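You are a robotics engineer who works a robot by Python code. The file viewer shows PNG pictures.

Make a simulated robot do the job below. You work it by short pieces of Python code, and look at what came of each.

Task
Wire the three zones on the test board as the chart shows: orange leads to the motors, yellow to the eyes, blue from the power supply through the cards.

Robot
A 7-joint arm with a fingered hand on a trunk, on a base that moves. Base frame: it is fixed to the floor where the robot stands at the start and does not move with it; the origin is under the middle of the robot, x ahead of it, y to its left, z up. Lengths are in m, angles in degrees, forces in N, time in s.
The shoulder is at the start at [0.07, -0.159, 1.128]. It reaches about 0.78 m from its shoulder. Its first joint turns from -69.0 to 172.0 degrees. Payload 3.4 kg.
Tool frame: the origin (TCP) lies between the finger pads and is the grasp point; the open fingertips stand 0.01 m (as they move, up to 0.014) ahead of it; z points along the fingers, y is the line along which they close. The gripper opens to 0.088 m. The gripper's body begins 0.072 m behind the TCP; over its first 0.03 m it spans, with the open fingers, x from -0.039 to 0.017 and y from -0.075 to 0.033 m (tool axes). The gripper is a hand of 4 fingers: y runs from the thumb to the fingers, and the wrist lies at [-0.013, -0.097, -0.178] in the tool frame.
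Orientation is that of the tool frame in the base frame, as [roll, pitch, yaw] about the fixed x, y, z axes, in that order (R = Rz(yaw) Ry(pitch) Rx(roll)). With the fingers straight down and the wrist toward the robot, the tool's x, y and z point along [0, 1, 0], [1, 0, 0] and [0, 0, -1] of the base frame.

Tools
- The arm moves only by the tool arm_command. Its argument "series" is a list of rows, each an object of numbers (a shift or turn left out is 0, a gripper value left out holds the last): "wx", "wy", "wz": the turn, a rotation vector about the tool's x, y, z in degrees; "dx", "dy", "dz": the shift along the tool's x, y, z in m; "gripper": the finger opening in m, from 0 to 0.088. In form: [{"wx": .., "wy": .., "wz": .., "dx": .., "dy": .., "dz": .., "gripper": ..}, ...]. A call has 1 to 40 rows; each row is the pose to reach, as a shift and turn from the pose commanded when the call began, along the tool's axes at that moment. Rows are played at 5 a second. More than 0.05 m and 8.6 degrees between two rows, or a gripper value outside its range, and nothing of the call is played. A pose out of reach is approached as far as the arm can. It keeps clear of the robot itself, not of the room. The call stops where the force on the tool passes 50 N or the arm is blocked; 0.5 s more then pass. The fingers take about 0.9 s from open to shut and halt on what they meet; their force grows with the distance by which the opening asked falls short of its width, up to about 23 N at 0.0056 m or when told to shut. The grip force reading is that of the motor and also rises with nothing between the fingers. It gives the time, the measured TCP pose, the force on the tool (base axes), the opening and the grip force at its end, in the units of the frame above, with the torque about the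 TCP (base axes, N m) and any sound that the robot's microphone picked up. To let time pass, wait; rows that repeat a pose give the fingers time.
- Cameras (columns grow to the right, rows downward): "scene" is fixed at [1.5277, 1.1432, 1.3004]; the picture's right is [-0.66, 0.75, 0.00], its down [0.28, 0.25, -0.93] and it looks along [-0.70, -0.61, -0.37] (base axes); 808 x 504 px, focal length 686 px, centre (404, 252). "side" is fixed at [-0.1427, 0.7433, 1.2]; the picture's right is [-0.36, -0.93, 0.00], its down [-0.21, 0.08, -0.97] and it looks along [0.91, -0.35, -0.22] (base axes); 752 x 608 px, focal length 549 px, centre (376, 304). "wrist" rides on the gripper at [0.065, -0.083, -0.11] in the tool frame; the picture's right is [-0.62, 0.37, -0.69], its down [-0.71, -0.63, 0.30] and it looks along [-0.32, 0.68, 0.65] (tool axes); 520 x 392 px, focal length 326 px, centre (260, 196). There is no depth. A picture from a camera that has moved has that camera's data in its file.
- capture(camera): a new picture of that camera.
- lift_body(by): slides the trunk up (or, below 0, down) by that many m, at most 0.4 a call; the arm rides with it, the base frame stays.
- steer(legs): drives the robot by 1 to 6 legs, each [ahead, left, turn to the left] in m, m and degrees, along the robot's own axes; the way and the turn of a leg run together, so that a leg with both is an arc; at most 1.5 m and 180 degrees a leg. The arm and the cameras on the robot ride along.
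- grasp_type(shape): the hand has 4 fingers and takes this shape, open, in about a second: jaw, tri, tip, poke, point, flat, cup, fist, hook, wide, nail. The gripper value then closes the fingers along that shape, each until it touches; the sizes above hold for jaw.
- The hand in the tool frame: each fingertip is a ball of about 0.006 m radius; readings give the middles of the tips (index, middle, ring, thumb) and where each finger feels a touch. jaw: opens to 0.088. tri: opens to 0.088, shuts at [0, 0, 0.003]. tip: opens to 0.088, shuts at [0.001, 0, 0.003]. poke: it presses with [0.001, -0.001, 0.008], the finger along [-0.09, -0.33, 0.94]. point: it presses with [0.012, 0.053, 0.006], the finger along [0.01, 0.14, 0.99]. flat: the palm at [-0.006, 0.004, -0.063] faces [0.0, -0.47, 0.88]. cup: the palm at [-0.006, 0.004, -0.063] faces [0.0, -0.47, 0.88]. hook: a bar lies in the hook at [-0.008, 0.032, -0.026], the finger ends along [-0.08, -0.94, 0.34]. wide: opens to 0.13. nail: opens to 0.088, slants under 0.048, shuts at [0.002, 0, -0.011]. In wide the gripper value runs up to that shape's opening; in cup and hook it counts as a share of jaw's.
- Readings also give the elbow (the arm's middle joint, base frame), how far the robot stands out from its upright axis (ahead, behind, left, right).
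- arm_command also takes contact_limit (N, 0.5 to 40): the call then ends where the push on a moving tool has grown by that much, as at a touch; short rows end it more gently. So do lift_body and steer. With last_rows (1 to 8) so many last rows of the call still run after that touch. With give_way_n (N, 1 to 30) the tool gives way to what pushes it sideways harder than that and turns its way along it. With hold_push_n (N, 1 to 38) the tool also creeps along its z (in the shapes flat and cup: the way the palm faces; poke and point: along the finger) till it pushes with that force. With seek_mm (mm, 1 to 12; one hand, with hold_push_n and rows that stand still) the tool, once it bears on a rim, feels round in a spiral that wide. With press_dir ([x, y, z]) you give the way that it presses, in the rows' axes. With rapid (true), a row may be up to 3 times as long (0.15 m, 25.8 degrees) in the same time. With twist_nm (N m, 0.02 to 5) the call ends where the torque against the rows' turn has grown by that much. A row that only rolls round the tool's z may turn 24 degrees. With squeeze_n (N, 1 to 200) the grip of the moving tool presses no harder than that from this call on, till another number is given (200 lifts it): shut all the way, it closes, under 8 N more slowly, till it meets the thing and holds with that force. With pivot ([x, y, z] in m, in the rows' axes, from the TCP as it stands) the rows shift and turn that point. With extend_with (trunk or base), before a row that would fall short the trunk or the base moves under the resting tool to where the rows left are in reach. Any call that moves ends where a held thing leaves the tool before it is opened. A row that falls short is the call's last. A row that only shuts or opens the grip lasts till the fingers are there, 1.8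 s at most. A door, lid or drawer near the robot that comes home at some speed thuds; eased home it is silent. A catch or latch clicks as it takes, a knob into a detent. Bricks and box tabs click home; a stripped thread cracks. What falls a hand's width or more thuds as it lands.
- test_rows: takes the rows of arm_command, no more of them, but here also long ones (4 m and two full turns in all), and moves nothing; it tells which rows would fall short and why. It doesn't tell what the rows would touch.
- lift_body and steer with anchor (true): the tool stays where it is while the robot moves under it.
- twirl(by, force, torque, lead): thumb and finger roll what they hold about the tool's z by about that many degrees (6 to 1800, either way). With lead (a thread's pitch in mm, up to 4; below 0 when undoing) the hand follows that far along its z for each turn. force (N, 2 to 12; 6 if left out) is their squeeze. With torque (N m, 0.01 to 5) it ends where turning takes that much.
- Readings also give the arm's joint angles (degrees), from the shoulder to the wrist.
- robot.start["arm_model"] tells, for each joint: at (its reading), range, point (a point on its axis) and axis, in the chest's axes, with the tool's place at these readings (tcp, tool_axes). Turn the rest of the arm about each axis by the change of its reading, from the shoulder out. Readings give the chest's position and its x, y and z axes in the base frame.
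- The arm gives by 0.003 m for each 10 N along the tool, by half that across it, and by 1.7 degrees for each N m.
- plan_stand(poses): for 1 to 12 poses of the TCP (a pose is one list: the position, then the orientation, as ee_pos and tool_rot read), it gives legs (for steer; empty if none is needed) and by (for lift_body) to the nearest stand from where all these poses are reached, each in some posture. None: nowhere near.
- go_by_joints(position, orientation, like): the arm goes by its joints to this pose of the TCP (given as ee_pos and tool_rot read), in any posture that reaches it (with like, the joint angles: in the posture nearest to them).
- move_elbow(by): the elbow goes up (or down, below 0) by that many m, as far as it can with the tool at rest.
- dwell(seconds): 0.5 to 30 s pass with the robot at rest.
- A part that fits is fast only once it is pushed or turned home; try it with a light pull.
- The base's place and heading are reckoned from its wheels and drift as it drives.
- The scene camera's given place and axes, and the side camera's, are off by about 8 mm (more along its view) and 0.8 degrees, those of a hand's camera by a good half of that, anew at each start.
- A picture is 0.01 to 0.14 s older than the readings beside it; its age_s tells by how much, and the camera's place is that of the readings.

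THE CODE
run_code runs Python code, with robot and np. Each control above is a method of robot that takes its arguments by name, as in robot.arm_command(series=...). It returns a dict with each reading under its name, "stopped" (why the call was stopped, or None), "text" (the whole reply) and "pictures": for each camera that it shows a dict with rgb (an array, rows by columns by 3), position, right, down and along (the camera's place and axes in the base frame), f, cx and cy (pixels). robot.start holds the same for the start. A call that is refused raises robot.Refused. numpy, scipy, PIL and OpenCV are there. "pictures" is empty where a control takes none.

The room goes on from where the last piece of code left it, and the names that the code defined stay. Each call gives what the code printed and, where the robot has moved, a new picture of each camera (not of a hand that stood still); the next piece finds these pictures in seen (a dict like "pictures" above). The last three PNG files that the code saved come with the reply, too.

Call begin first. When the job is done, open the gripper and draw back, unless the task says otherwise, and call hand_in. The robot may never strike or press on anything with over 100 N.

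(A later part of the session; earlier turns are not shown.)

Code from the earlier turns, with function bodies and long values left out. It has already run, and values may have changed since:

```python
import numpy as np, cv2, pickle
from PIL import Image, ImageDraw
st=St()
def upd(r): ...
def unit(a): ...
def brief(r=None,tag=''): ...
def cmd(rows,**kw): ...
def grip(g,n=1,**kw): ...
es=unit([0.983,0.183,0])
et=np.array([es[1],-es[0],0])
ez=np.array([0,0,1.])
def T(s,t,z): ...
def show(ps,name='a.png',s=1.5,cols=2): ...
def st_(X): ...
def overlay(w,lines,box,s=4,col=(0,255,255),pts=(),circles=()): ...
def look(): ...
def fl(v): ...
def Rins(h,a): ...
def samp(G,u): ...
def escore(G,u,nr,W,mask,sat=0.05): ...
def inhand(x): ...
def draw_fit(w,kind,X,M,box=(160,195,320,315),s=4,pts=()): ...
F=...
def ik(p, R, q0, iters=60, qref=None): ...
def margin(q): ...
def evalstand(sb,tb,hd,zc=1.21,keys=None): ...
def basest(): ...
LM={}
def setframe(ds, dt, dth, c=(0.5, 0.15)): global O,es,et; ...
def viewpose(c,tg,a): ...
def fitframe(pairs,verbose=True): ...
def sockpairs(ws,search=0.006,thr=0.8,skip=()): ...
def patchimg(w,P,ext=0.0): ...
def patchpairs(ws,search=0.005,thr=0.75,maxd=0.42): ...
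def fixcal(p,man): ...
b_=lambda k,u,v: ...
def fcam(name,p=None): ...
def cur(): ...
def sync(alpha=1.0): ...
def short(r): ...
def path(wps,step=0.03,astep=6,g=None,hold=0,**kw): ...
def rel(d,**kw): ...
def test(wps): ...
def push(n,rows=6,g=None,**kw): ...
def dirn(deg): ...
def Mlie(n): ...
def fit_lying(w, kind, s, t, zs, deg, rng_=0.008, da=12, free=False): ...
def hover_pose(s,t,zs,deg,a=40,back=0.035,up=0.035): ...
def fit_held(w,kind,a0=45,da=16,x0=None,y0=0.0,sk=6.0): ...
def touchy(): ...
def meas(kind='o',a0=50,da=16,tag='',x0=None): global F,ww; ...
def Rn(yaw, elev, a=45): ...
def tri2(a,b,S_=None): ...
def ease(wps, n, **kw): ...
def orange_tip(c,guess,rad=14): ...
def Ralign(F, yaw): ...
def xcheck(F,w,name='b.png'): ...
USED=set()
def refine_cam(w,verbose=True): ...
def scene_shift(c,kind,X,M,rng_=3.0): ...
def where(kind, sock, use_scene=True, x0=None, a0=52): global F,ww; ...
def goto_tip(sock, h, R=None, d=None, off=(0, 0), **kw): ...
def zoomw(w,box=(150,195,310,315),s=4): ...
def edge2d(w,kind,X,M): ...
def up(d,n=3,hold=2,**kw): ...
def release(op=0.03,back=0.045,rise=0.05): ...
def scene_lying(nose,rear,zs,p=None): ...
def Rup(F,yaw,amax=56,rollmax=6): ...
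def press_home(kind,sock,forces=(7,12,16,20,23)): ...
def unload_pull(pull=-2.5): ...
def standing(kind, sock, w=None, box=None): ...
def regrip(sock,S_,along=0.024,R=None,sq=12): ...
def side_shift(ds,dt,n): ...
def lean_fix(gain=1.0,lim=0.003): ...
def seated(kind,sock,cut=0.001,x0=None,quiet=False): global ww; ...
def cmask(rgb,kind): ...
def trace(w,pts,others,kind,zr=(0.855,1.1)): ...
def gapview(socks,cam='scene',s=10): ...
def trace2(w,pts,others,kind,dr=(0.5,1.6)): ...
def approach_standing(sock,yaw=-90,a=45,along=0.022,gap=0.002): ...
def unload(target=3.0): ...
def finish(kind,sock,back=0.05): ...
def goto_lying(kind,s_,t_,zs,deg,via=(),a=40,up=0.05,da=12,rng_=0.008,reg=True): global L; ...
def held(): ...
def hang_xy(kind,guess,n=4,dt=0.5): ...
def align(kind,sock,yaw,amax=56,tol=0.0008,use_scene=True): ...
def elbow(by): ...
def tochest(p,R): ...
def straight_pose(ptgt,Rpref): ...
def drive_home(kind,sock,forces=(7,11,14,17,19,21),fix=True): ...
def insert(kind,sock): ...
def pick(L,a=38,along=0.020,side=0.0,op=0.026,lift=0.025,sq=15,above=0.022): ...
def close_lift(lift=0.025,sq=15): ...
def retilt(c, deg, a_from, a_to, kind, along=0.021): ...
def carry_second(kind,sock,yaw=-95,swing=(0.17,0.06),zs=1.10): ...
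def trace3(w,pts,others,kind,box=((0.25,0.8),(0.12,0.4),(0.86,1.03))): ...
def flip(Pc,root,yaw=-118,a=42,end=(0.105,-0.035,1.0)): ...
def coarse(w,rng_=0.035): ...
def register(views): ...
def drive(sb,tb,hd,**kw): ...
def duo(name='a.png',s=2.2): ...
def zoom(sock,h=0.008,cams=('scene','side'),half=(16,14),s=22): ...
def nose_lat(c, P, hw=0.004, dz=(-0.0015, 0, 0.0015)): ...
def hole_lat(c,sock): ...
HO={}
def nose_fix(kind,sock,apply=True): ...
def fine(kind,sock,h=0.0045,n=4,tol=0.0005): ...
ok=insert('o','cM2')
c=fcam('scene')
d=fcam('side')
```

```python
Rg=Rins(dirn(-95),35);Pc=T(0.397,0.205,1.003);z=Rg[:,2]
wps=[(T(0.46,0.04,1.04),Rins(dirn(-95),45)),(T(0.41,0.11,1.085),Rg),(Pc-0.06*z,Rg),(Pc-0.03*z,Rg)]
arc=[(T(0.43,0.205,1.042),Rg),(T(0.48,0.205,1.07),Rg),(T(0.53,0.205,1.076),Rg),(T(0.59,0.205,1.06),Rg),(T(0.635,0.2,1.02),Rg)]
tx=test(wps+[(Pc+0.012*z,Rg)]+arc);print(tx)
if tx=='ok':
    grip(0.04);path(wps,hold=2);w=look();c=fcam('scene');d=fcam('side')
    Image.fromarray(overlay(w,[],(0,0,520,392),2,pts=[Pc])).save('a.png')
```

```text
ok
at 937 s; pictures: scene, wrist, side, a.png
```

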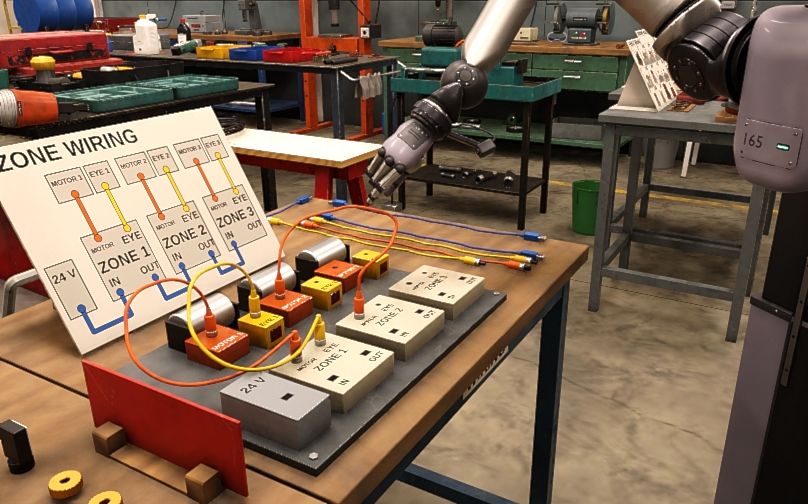

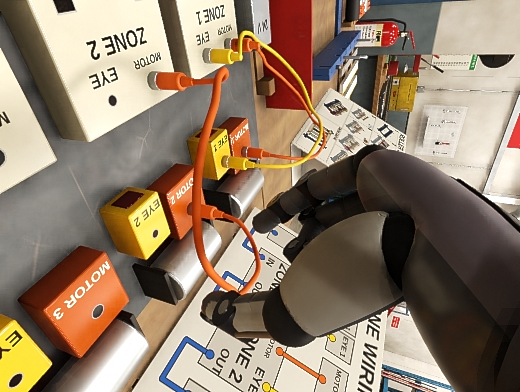

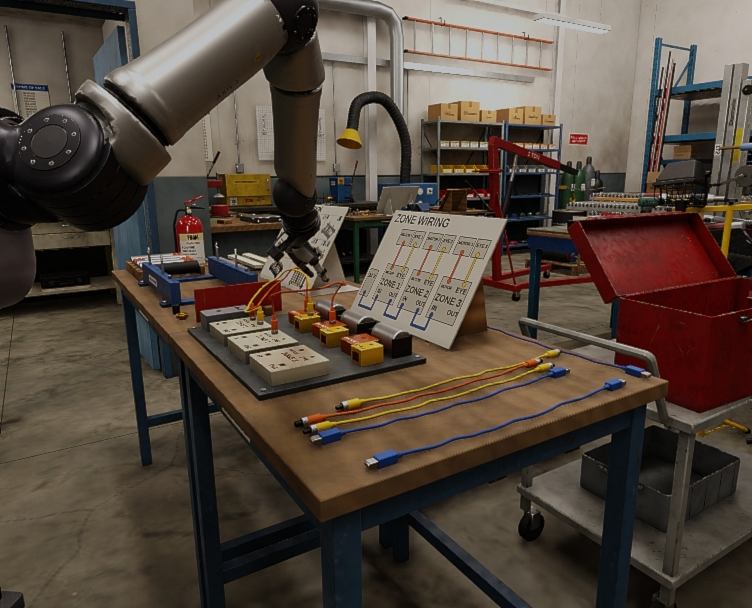

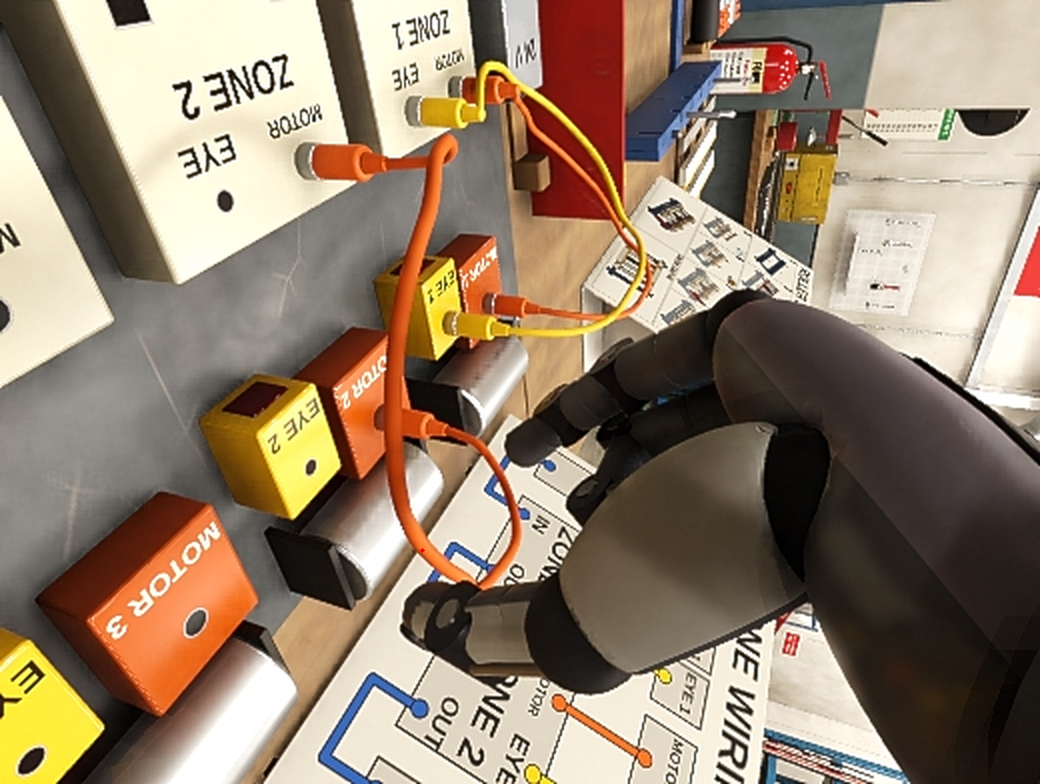

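```python
def swing(Pc,Rg,arc,retreat):
    z=Rg[:,2];r=path([(Pc+0.014*z,Rg)],step=0.006,hold=1,contact_limit=4)
    if r['stopped']: brief();return False
    cmd([{'gripper':0.0}]*3,squeeze_n=6);ims=[]
    for wp in arc:
        r=path([wp],step=0.005,contact_limit=3.0);ims.append(fcam('scene')['rgb'][130:420,110:460])
        if r['stopped']: brief();show(ims,s=1.1,cols=3);return False
    grip(0.04,3);path(retreat,step=0.012,hold=5);ims.append(fcam('scene')['rgb'][130:420,110:460]);show(ims,s=1.3,cols=3);return True
e=arc[-1][0];ret=[(e-0.03*z+0.02*ez,Rg),(e-0.05*es-0.10*et+0.08*ez,Rg)]
print(swing(Pc,Rg,arc,ret))
```

```text
True
at 964 s; pictures: scene, wrist, side, a.png
```

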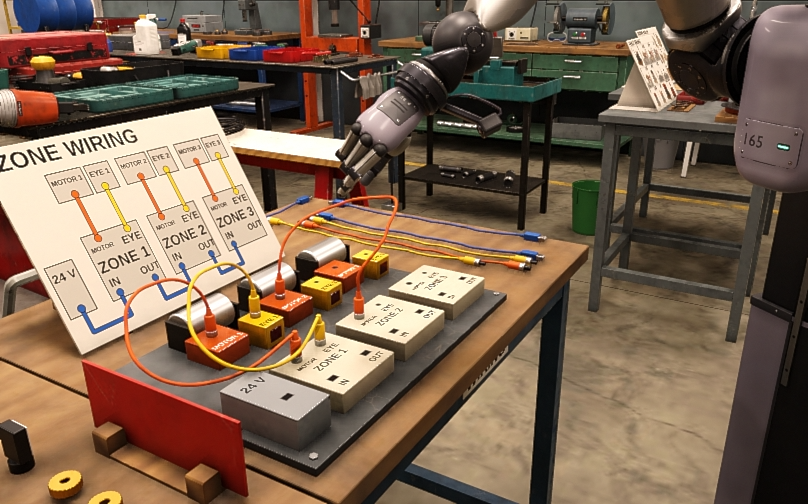

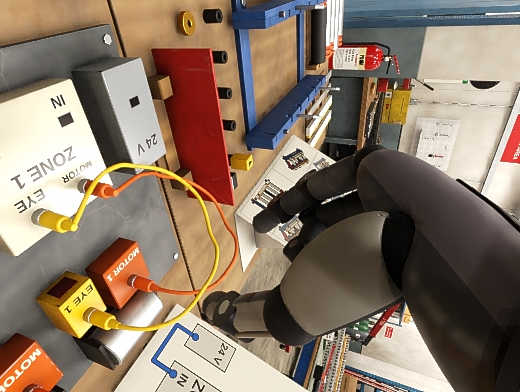

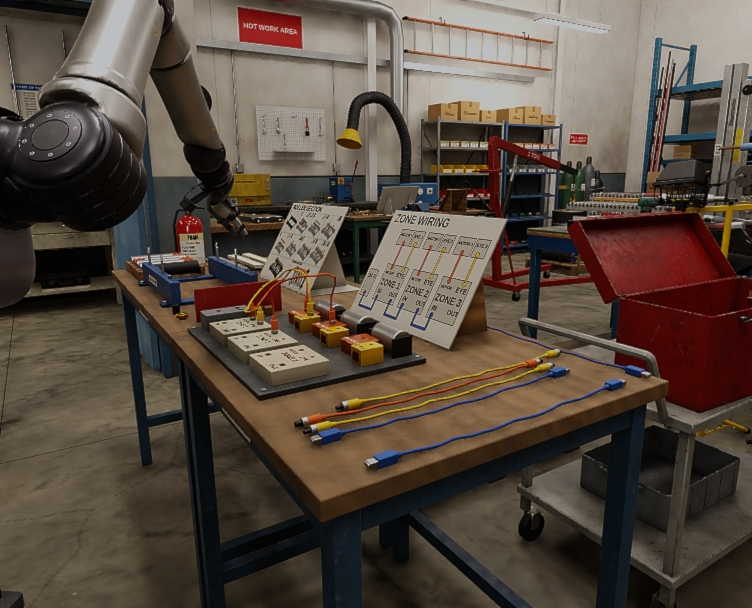

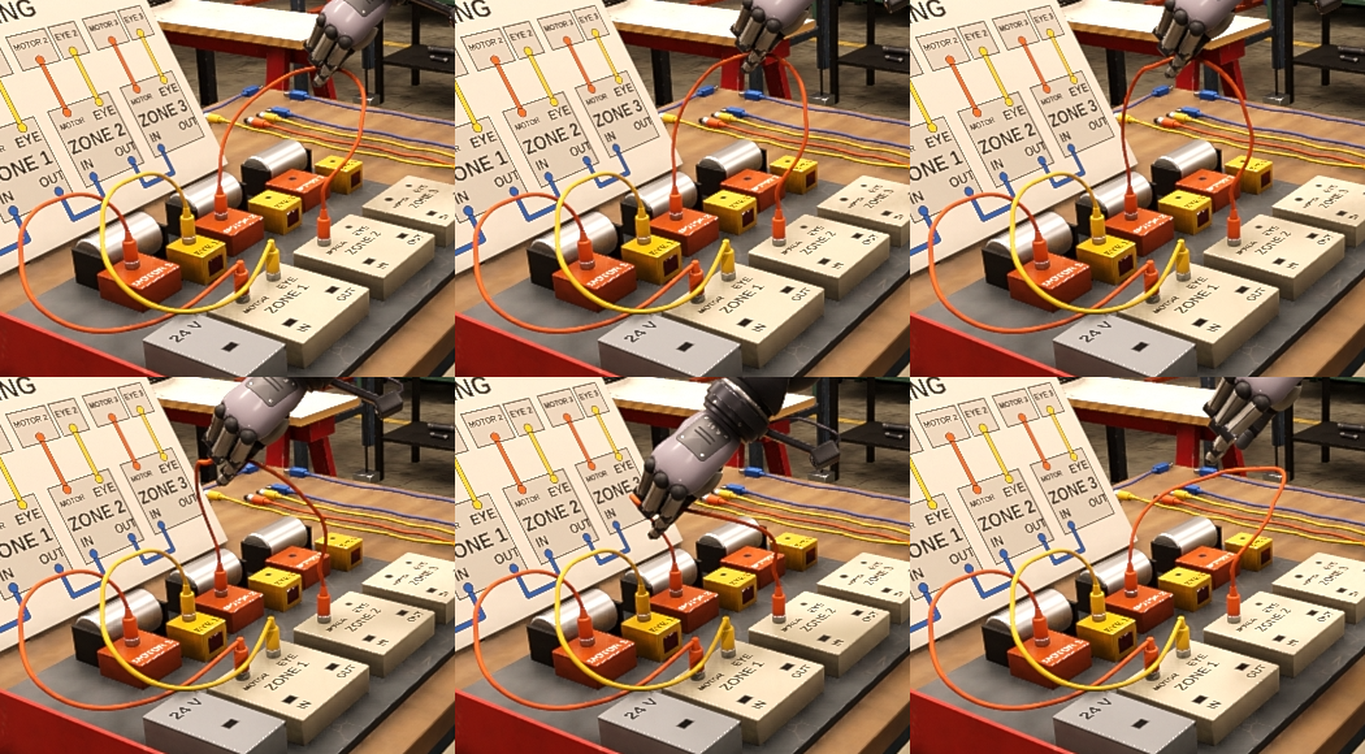

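```python
c=fcam('scene');d=fcam('side')
def trace_auto(c,others,kind,box2,box3):
    m=cmask(c['rgb'],kind);from skimage.morphology import skeletonize
    return
Image.fromarray(np.hstack([overlay(c,[],(260,175,420,325),5),cv2.resize(overlay(d,[],(250,250,378,370),6),(800,750))])).save('a.png')
Image.fromarray(gapview(['M1','E1','M2','cM2','cE1'],s=6)).save('b.png')
trace3(c,[(283,245),(300,219),(330,199),(355,197),(378,196),(392,197),(396,206),(389,225),(376,250)],[d],'o',box=((0.3,0.62),(0.1,0.36),(0.9,1.08)))
```

```text
(283, 245) [([0.571, 0.228, 0.996], 6)] 0.0
(300, 219) [([0.5, 0.256, 1.008], 15), ([0.488, 0.265, 1.003], 5)] 0.0
(330, 199) [([0.454, 0.235, 1.028], 11)] 3.6
(355, 197) [([0.427, 0.211, 1.028], 3), ([0.413, 0.22, 1.023], 21), ([0.402, 0.228, 1.019], 2)] 0.0
(378, 196) [([0.427, 0.17, 1.035], 18), ([0.418, 0.177, 1.032], 1), ([0.404, 0.185, 1.027], 4)] 0.0
(392, 197) [([0.404, 0.161, 1.029], 11)] 0.1
(396, 206) [([0.346, 0.19, 0.995], 3)] 0.1
(389, 225) [([0.463, 0.13, 1.009], 15), ([0.405, 0.167, 0.985], 8), ([0.358, 0.196, 0.967], 8), ([0.354, 0.199, 0.965], 1)] 0.0
(376, 250) [([0.517, 0.116, 0.992], 6), ([0.509, 0.122, 0.989], 3), ([0.501, 0.127, 0.985], 9), ([0.493, 0.132, 0.981], 3), ([0.478, 0.143, 0.974], 3), ([0.43, 0.174, 0.953], 10), ([0.385, 0.204, 0.932], 19), ([0.331, 0.24, 0.908], 20)] 0.0
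at 964 s; pictures: a.png, b.png
```

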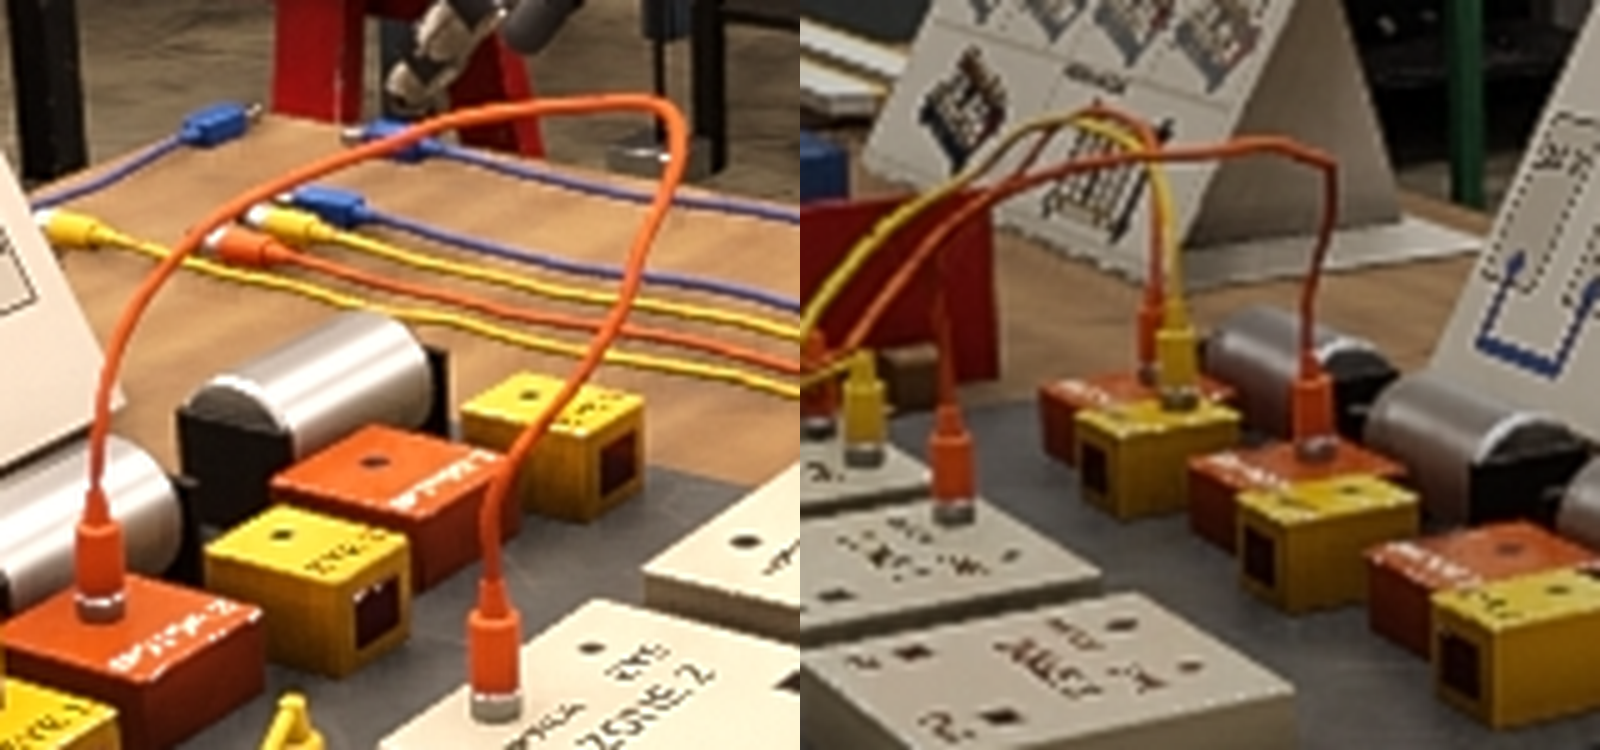

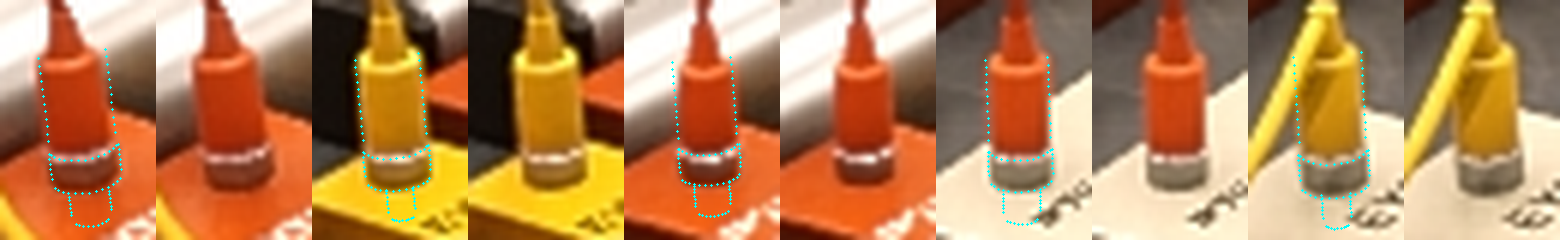

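```python
Rg=Rins(dirn(-95),35);Pc=T(0.412,0.187,1.03);z=Rg[:,2]
wps=[(T(0.43,0.10,1.115),Rg),(Pc-0.06*z,Rg),(Pc-0.03*z,Rg)]
arc=[(T(0.47,0.2,1.072),Rg),(T(0.54,0.205,1.08),Rg),(T(0.60,0.205,1.06),Rg),(T(0.65,0.205,1.02),Rg),(T(0.672,0.205,0.98),Rg),(T(0.678,0.205,0.945),Rg)]
tx=test(wps+[(Pc+0.012*z,Rg)]+arc);print(tx)
if tx=='ok':
    grip(0.04);path(wps,hold=2);w=look()
    Image.fromarray(overlay(w,[],(0,0,520,392),2,pts=[Pc])).save('a.png')
```

```text
ok
at 968 s; pictures: scene, wrist, side, a.png
```

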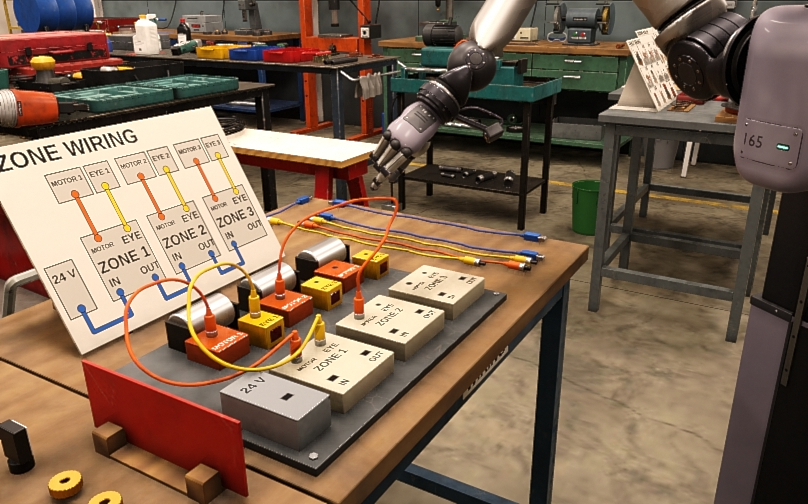

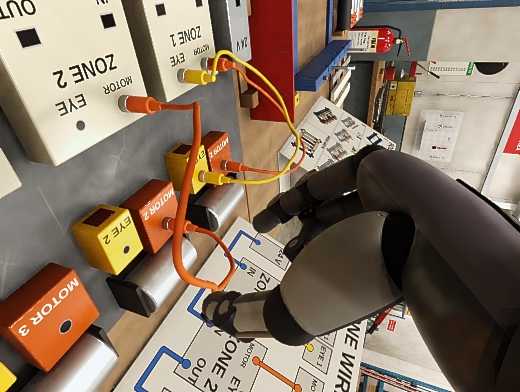

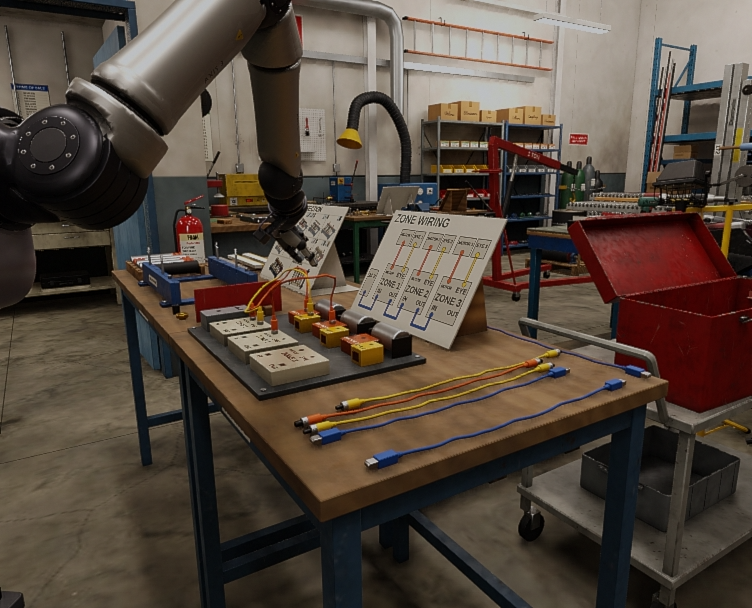

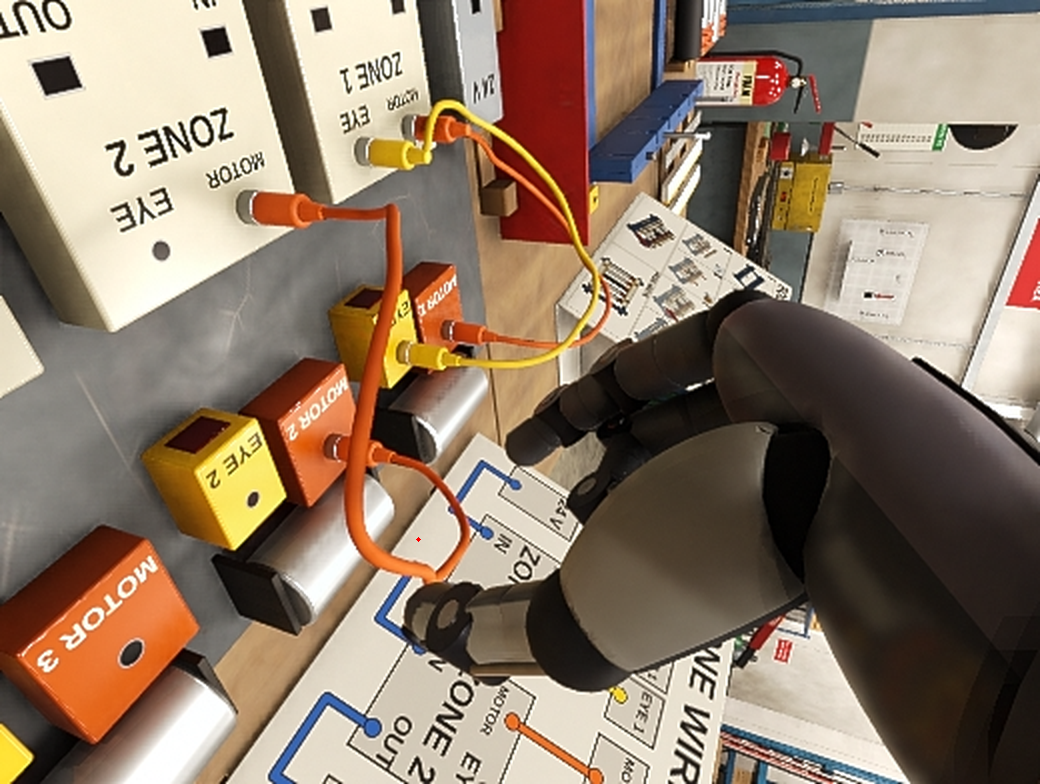

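```python
trace3(w,[(178,260),(183,275),(192,282),(205,286),(218,288),(230,277)],[fcam('scene'),fcam('side')],'o',box=((0.3,0.62),(0.1,0.36),(0.9,1.08)))
```

```text
(178, 260) [([0.398, 0.168, 1.024], 7)] 0.1
(183, 275) [([0.401, 0.182, 1.022], 6)] 0.1
(192, 282) [([0.406, 0.194, 1.021], 8)] 0.0
(205, 286) [([0.411, 0.201, 1.025], 4), ([0.416, 0.209, 1.02], 12)] 0.0
(218, 288) [([0.441, 0.243, 1.01], 11)] 0.1
(230, 277) [([0.455, 0.246, 1.012], 1), ([0.464, 0.257, 1.006], 7)] 0.5
at 968 s; pictures: none, as the robot has not moved
```

```python
Pc=T(0.404,0.19,1.022);path([(Pc-0.03*z,Rg)]);r=path([(Pc+0.014*z,Rg)],step=0.006,hold=1,contact_limit=4);print(r['stopped'])
cmd([{'gripper':0.0}]*3,squeeze_n=6);ims=[]
for wp in arc:
    r=path([wp],step=0.005,contact_limit=2.5,hold=2);ims.append(fcam('scene')['rgb'][130:420,110:460]);print(np.round(np.array([es,et,ez])@r.get('mean force',r['contact_force']),1),r['stopped'])
    if r['stopped']: break
show(ims,s=1.3,cols=3)
```

```text
None
[ 0.1  0.1 -0. ] None
[-0.3 -0.1 -0.2] None
[-0.   0.1 -0.1] None
[-0.1  0.2 -0.2] None
[0.1 0.1 0.1] None
!! p [1.1271, 0.5643, 0.9493] [-179.9, 34.9, 109.0] F [0.0, 0.0, -0.8] w 0.0001 6.0 q [85, -1, -4, 13, 11, -23, -58]  {'out of reach, approached as far as the arm can': 'row 8 (row 8: the arm is stretched; short by 0.005 m and 0.0 degrees)'}
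[ 0.   0.  -0.8] None
at 993 s; pictures: scene, wrist, side, a.png
```

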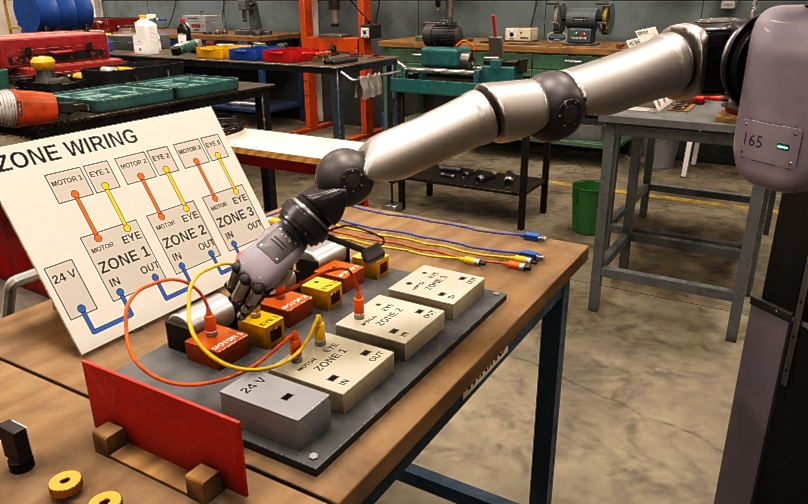

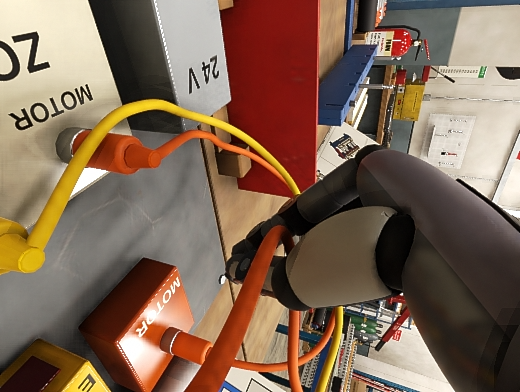

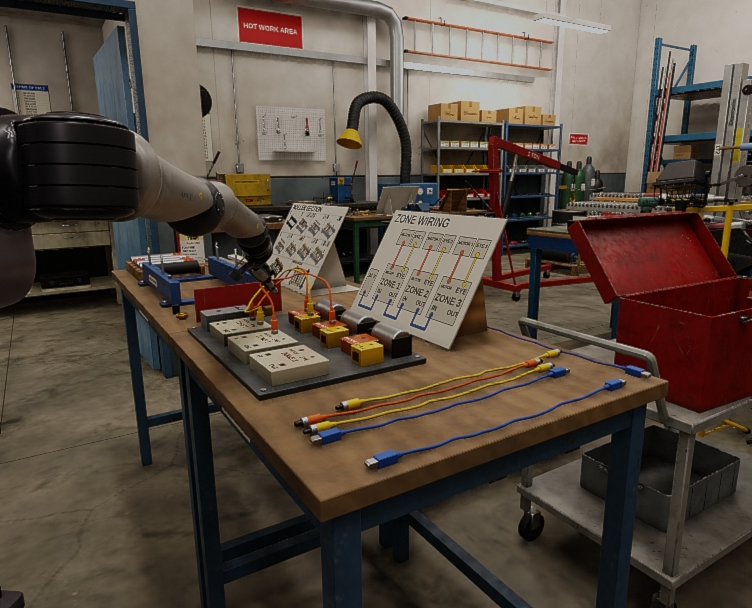

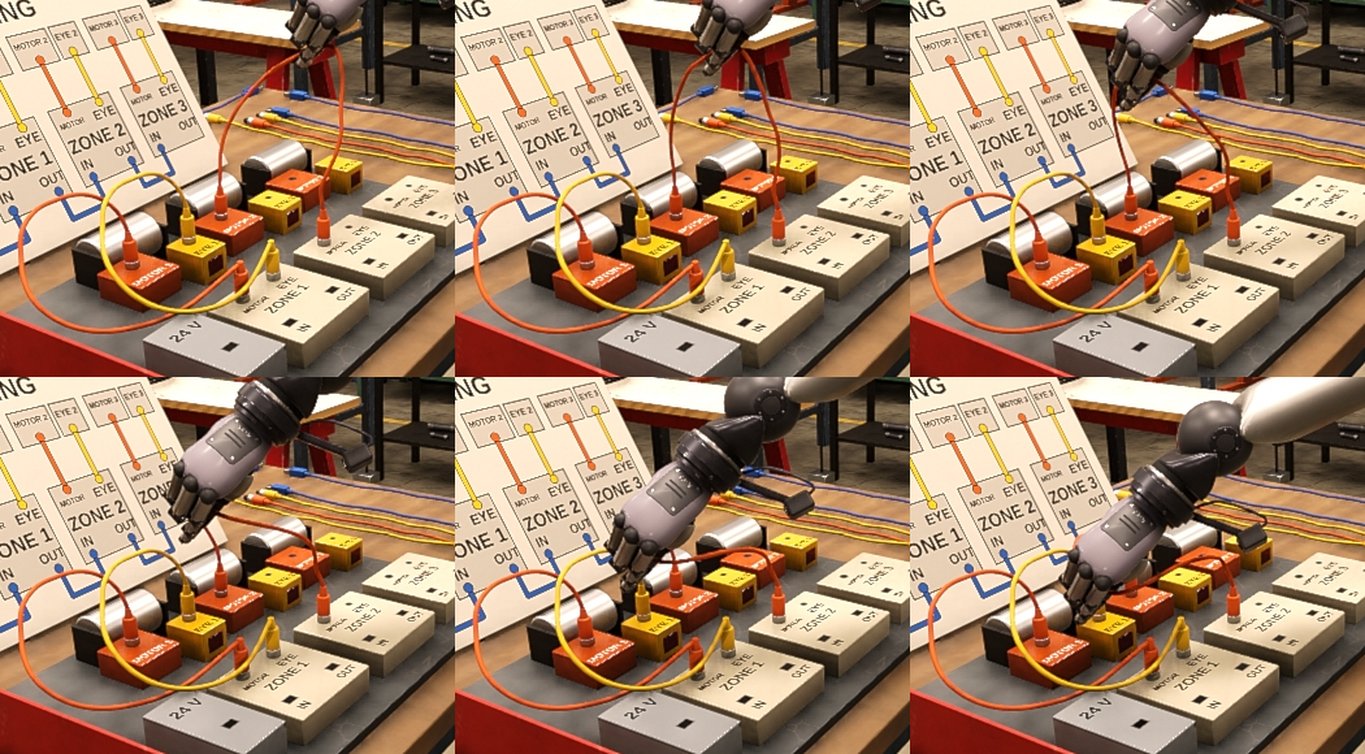

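```python
upd(robot.dwell(seconds=2));sync();p,R=cur();grip(0.034,3)
r=path([(p-0.05*z+0.005*ez,Rg)],step=0.005,hold=2,contact_limit=3);a1=fcam('scene')['rgb'][130:420,110:460]
r=path([(p-0.10*z+0.04*ez,Rg),(p-0.10*z+0.07*ez-0.08*es-0.04*et,Rg)],step=0.012,hold=6);a2=fcam('scene')['rgb'][130:420,110:460]
show([a1,a2],s=2)
```

```text
at 1004 s; pictures: scene, wrist, side, a.png
```

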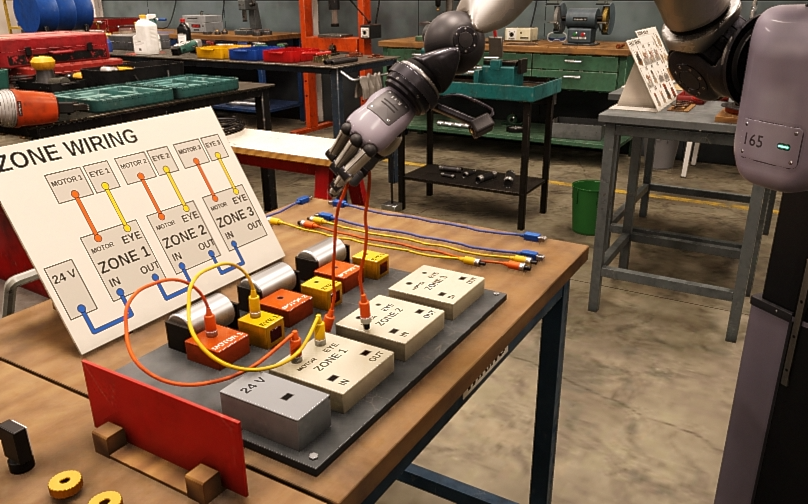

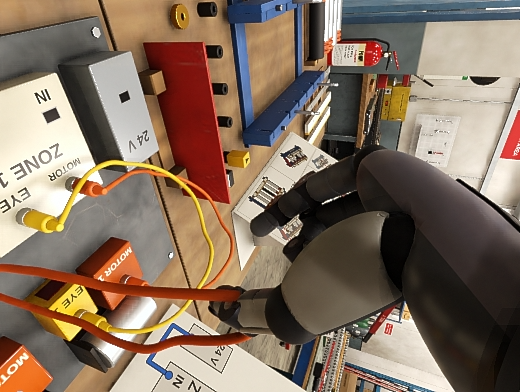

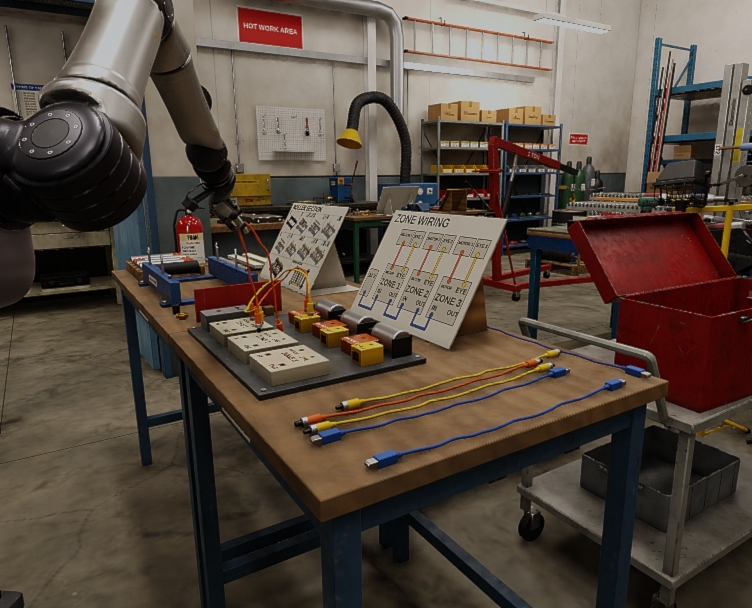

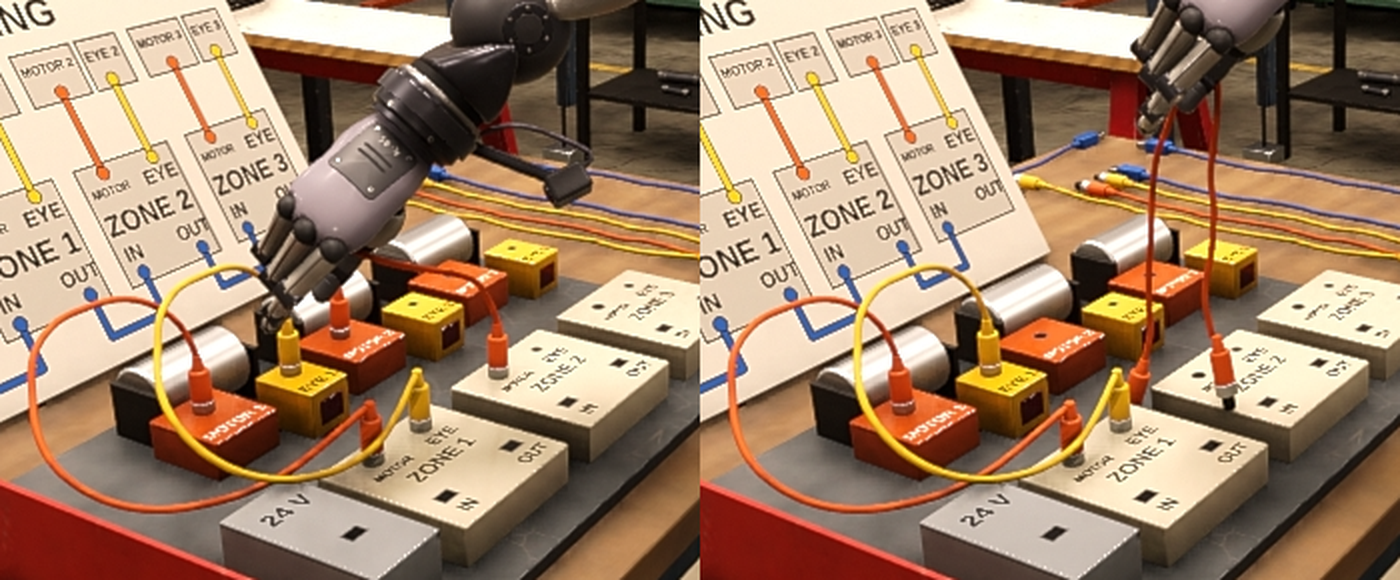

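```python
USED.discard('M2');USED.discard('cM2')
r=cmd([{'gripper':0.0}]*4,squeeze_n=6);brief();print(st_(cur()[0]))
c=fcam('scene');d=fcam('side')
Image.fromarray(np.hstack([overlay(c,[],(280,130,420,350),4),cv2.resize(overlay(d,[],(200,180,320,350),5),(620,880))])).save('a.png')
Image.fromarray(gapview(['M1','E1','cM1','cE1'],s=7)).save('b.png')
```

```text
p [1.0227, 0.6384, 1.0997] [179.9, 35.2, 108.6] F [0.7, 0.3, 0.0] w 0.0001 6.1 q [142, -4, 3, 92, 15, -1, -62]  {'mean force': [0.0, 0.16, -0.21]}
[0.5913 0.107  1.1009]
at 1009 s; pictures: scene, wrist, side, a.png, b.png
```

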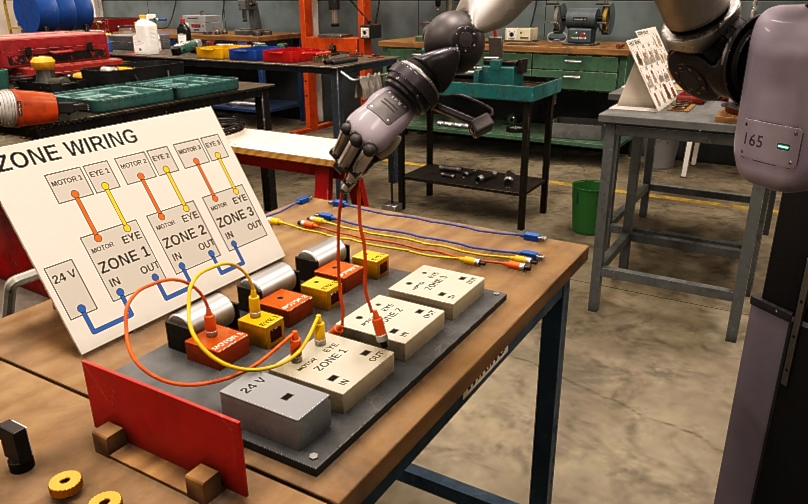

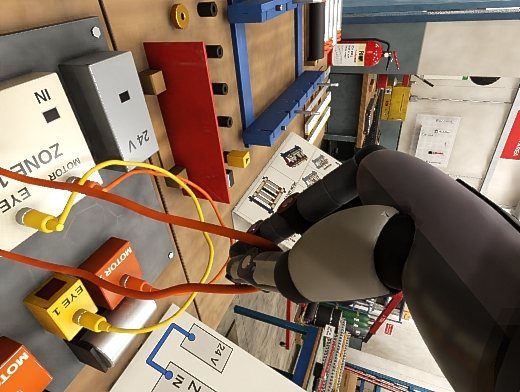

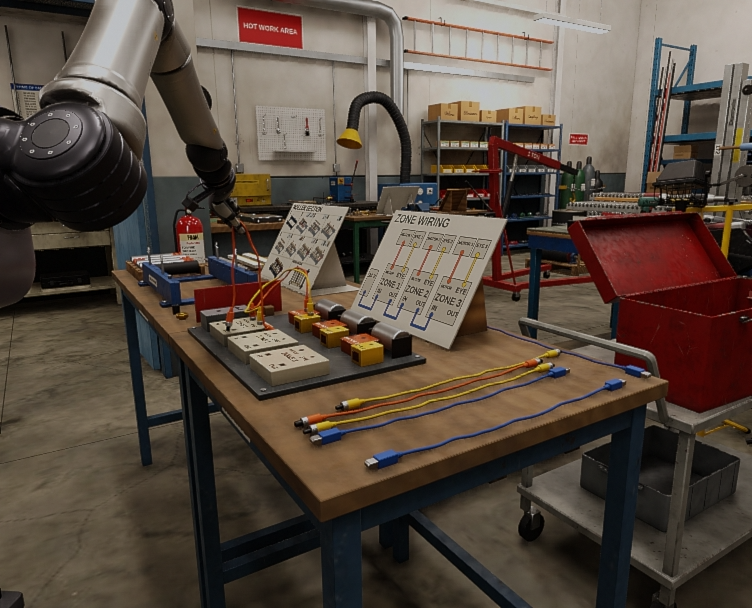

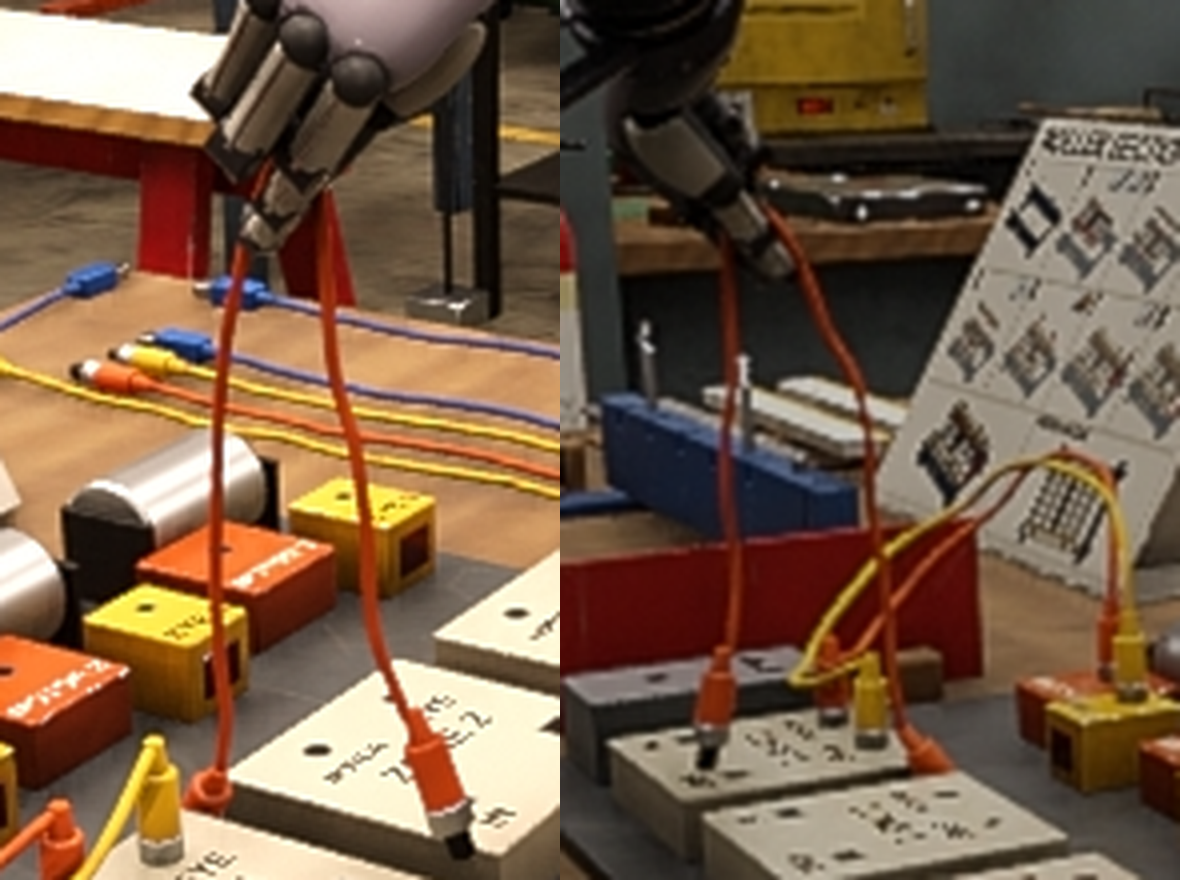

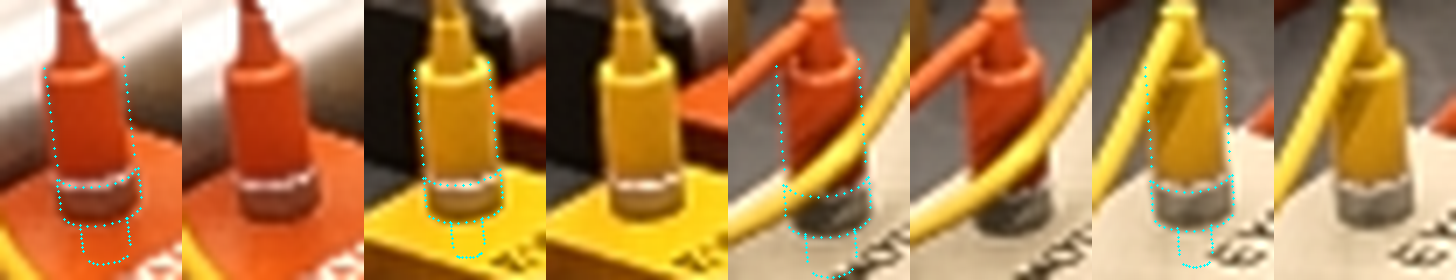

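```python
p,R=cur();r=path([(p+0.09*ez,R)],step=0.006,hold=2,contact_limit=2.0);print(r['stopped']);a1=fcam('scene')['rgb'][80:380,230:580]
if not r['stopped']:
    wps=[(T(0.50,0.09,1.19),R),(T(0.235,0.09,1.18),R)];tx=test(wps);print(tx)
    if tx=='ok': r=ease(wps,26,hold=8)
show([a1,fcam('scene')['rgb'][80:380,230:580],fcam('side')['rgb'][160:460,170:520]],s=1.5,cols=3)
```

```text
None
ok
at 1026 s; pictures: scene, wrist, side, a.png
```

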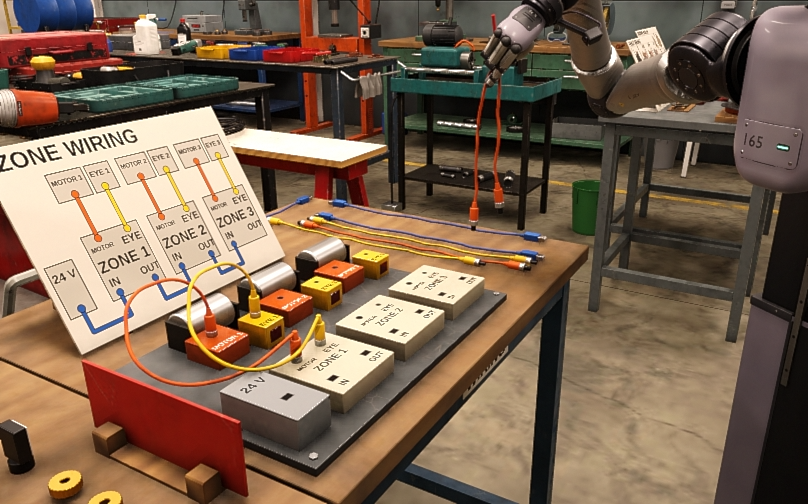

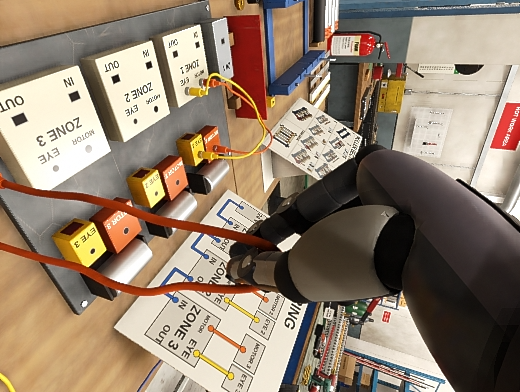

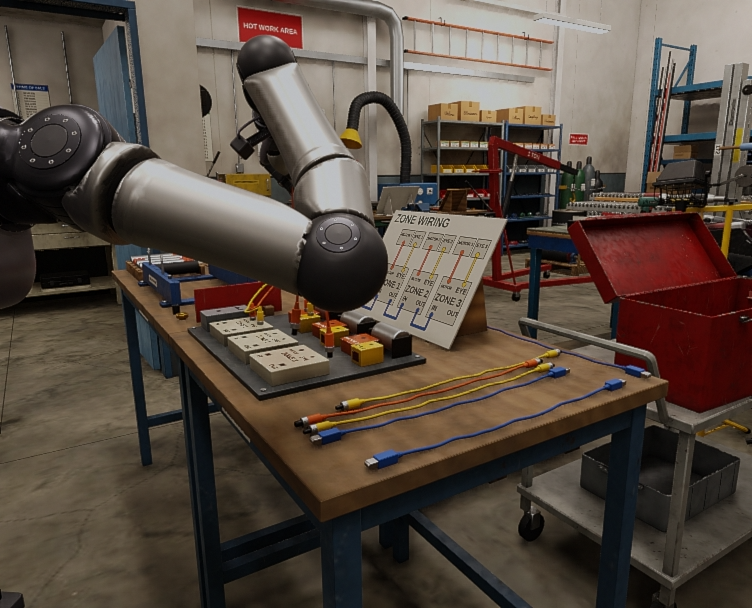

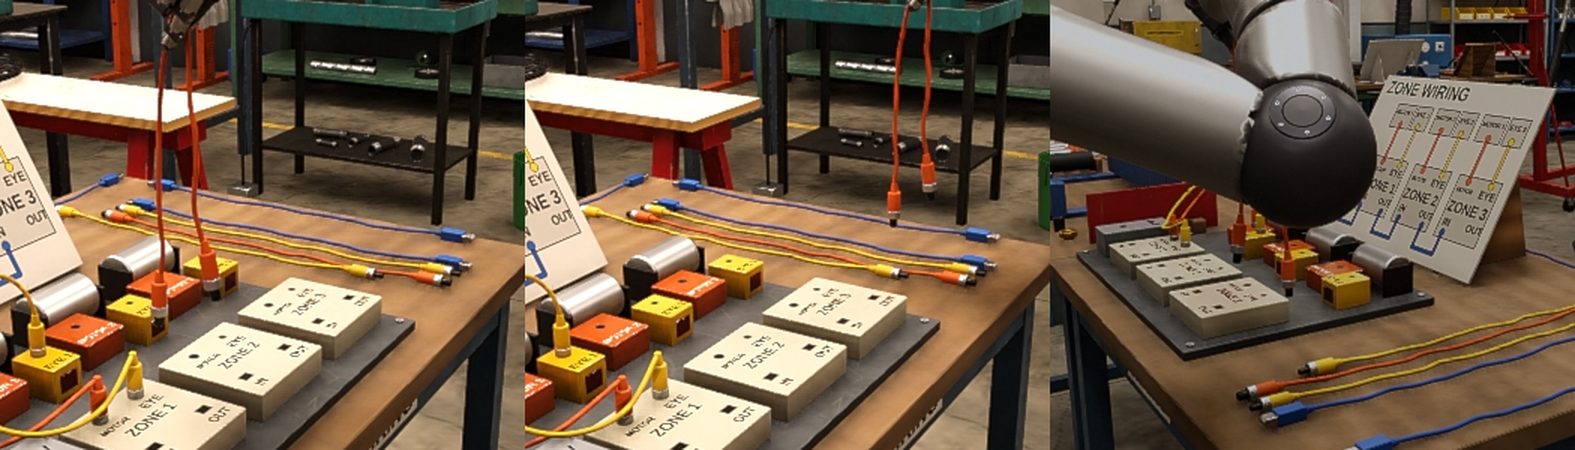

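```python
Rl=Rins(dirn(-45),10);wps=[(T(0.24,0.14,1.17),Rl)];print(test(wps));r=ease(wps,14,hold=1);elbow(0.3);sync();upd(robot.dwell(seconds=1.5));brief()
print(test([(T(0.24,0.06,1.12),Rl),(T(0.24,0.16,1.05),Rl),(T(0.24,0.29,0.87),Rl)]))
```

```text
ok
elbow [0.3283, 0.5963, 1.2733] [58, 108, 145, 128, -95, -76, 32] 
 p [0.6891, 0.5232, 1.1693] [179.9, 10.0, 58.7] F [-0.6, -0.6, 0.1] w 0.0001 6.1 q [58, 108, 145, 128, -96, -77, 32]  {'mean force': [-0.08, 0.04, -0.3]}
would fall short: row 1 (row 1: joint 4 at its end (1 is at the shoulder); short by 0.02 m and 0.0 degrees; another posture of the arm reaches the last pose; with extend_with the robot looks for a place from which the rows are in reach)
at 1035 s; pictures: scene, wrist, side
```

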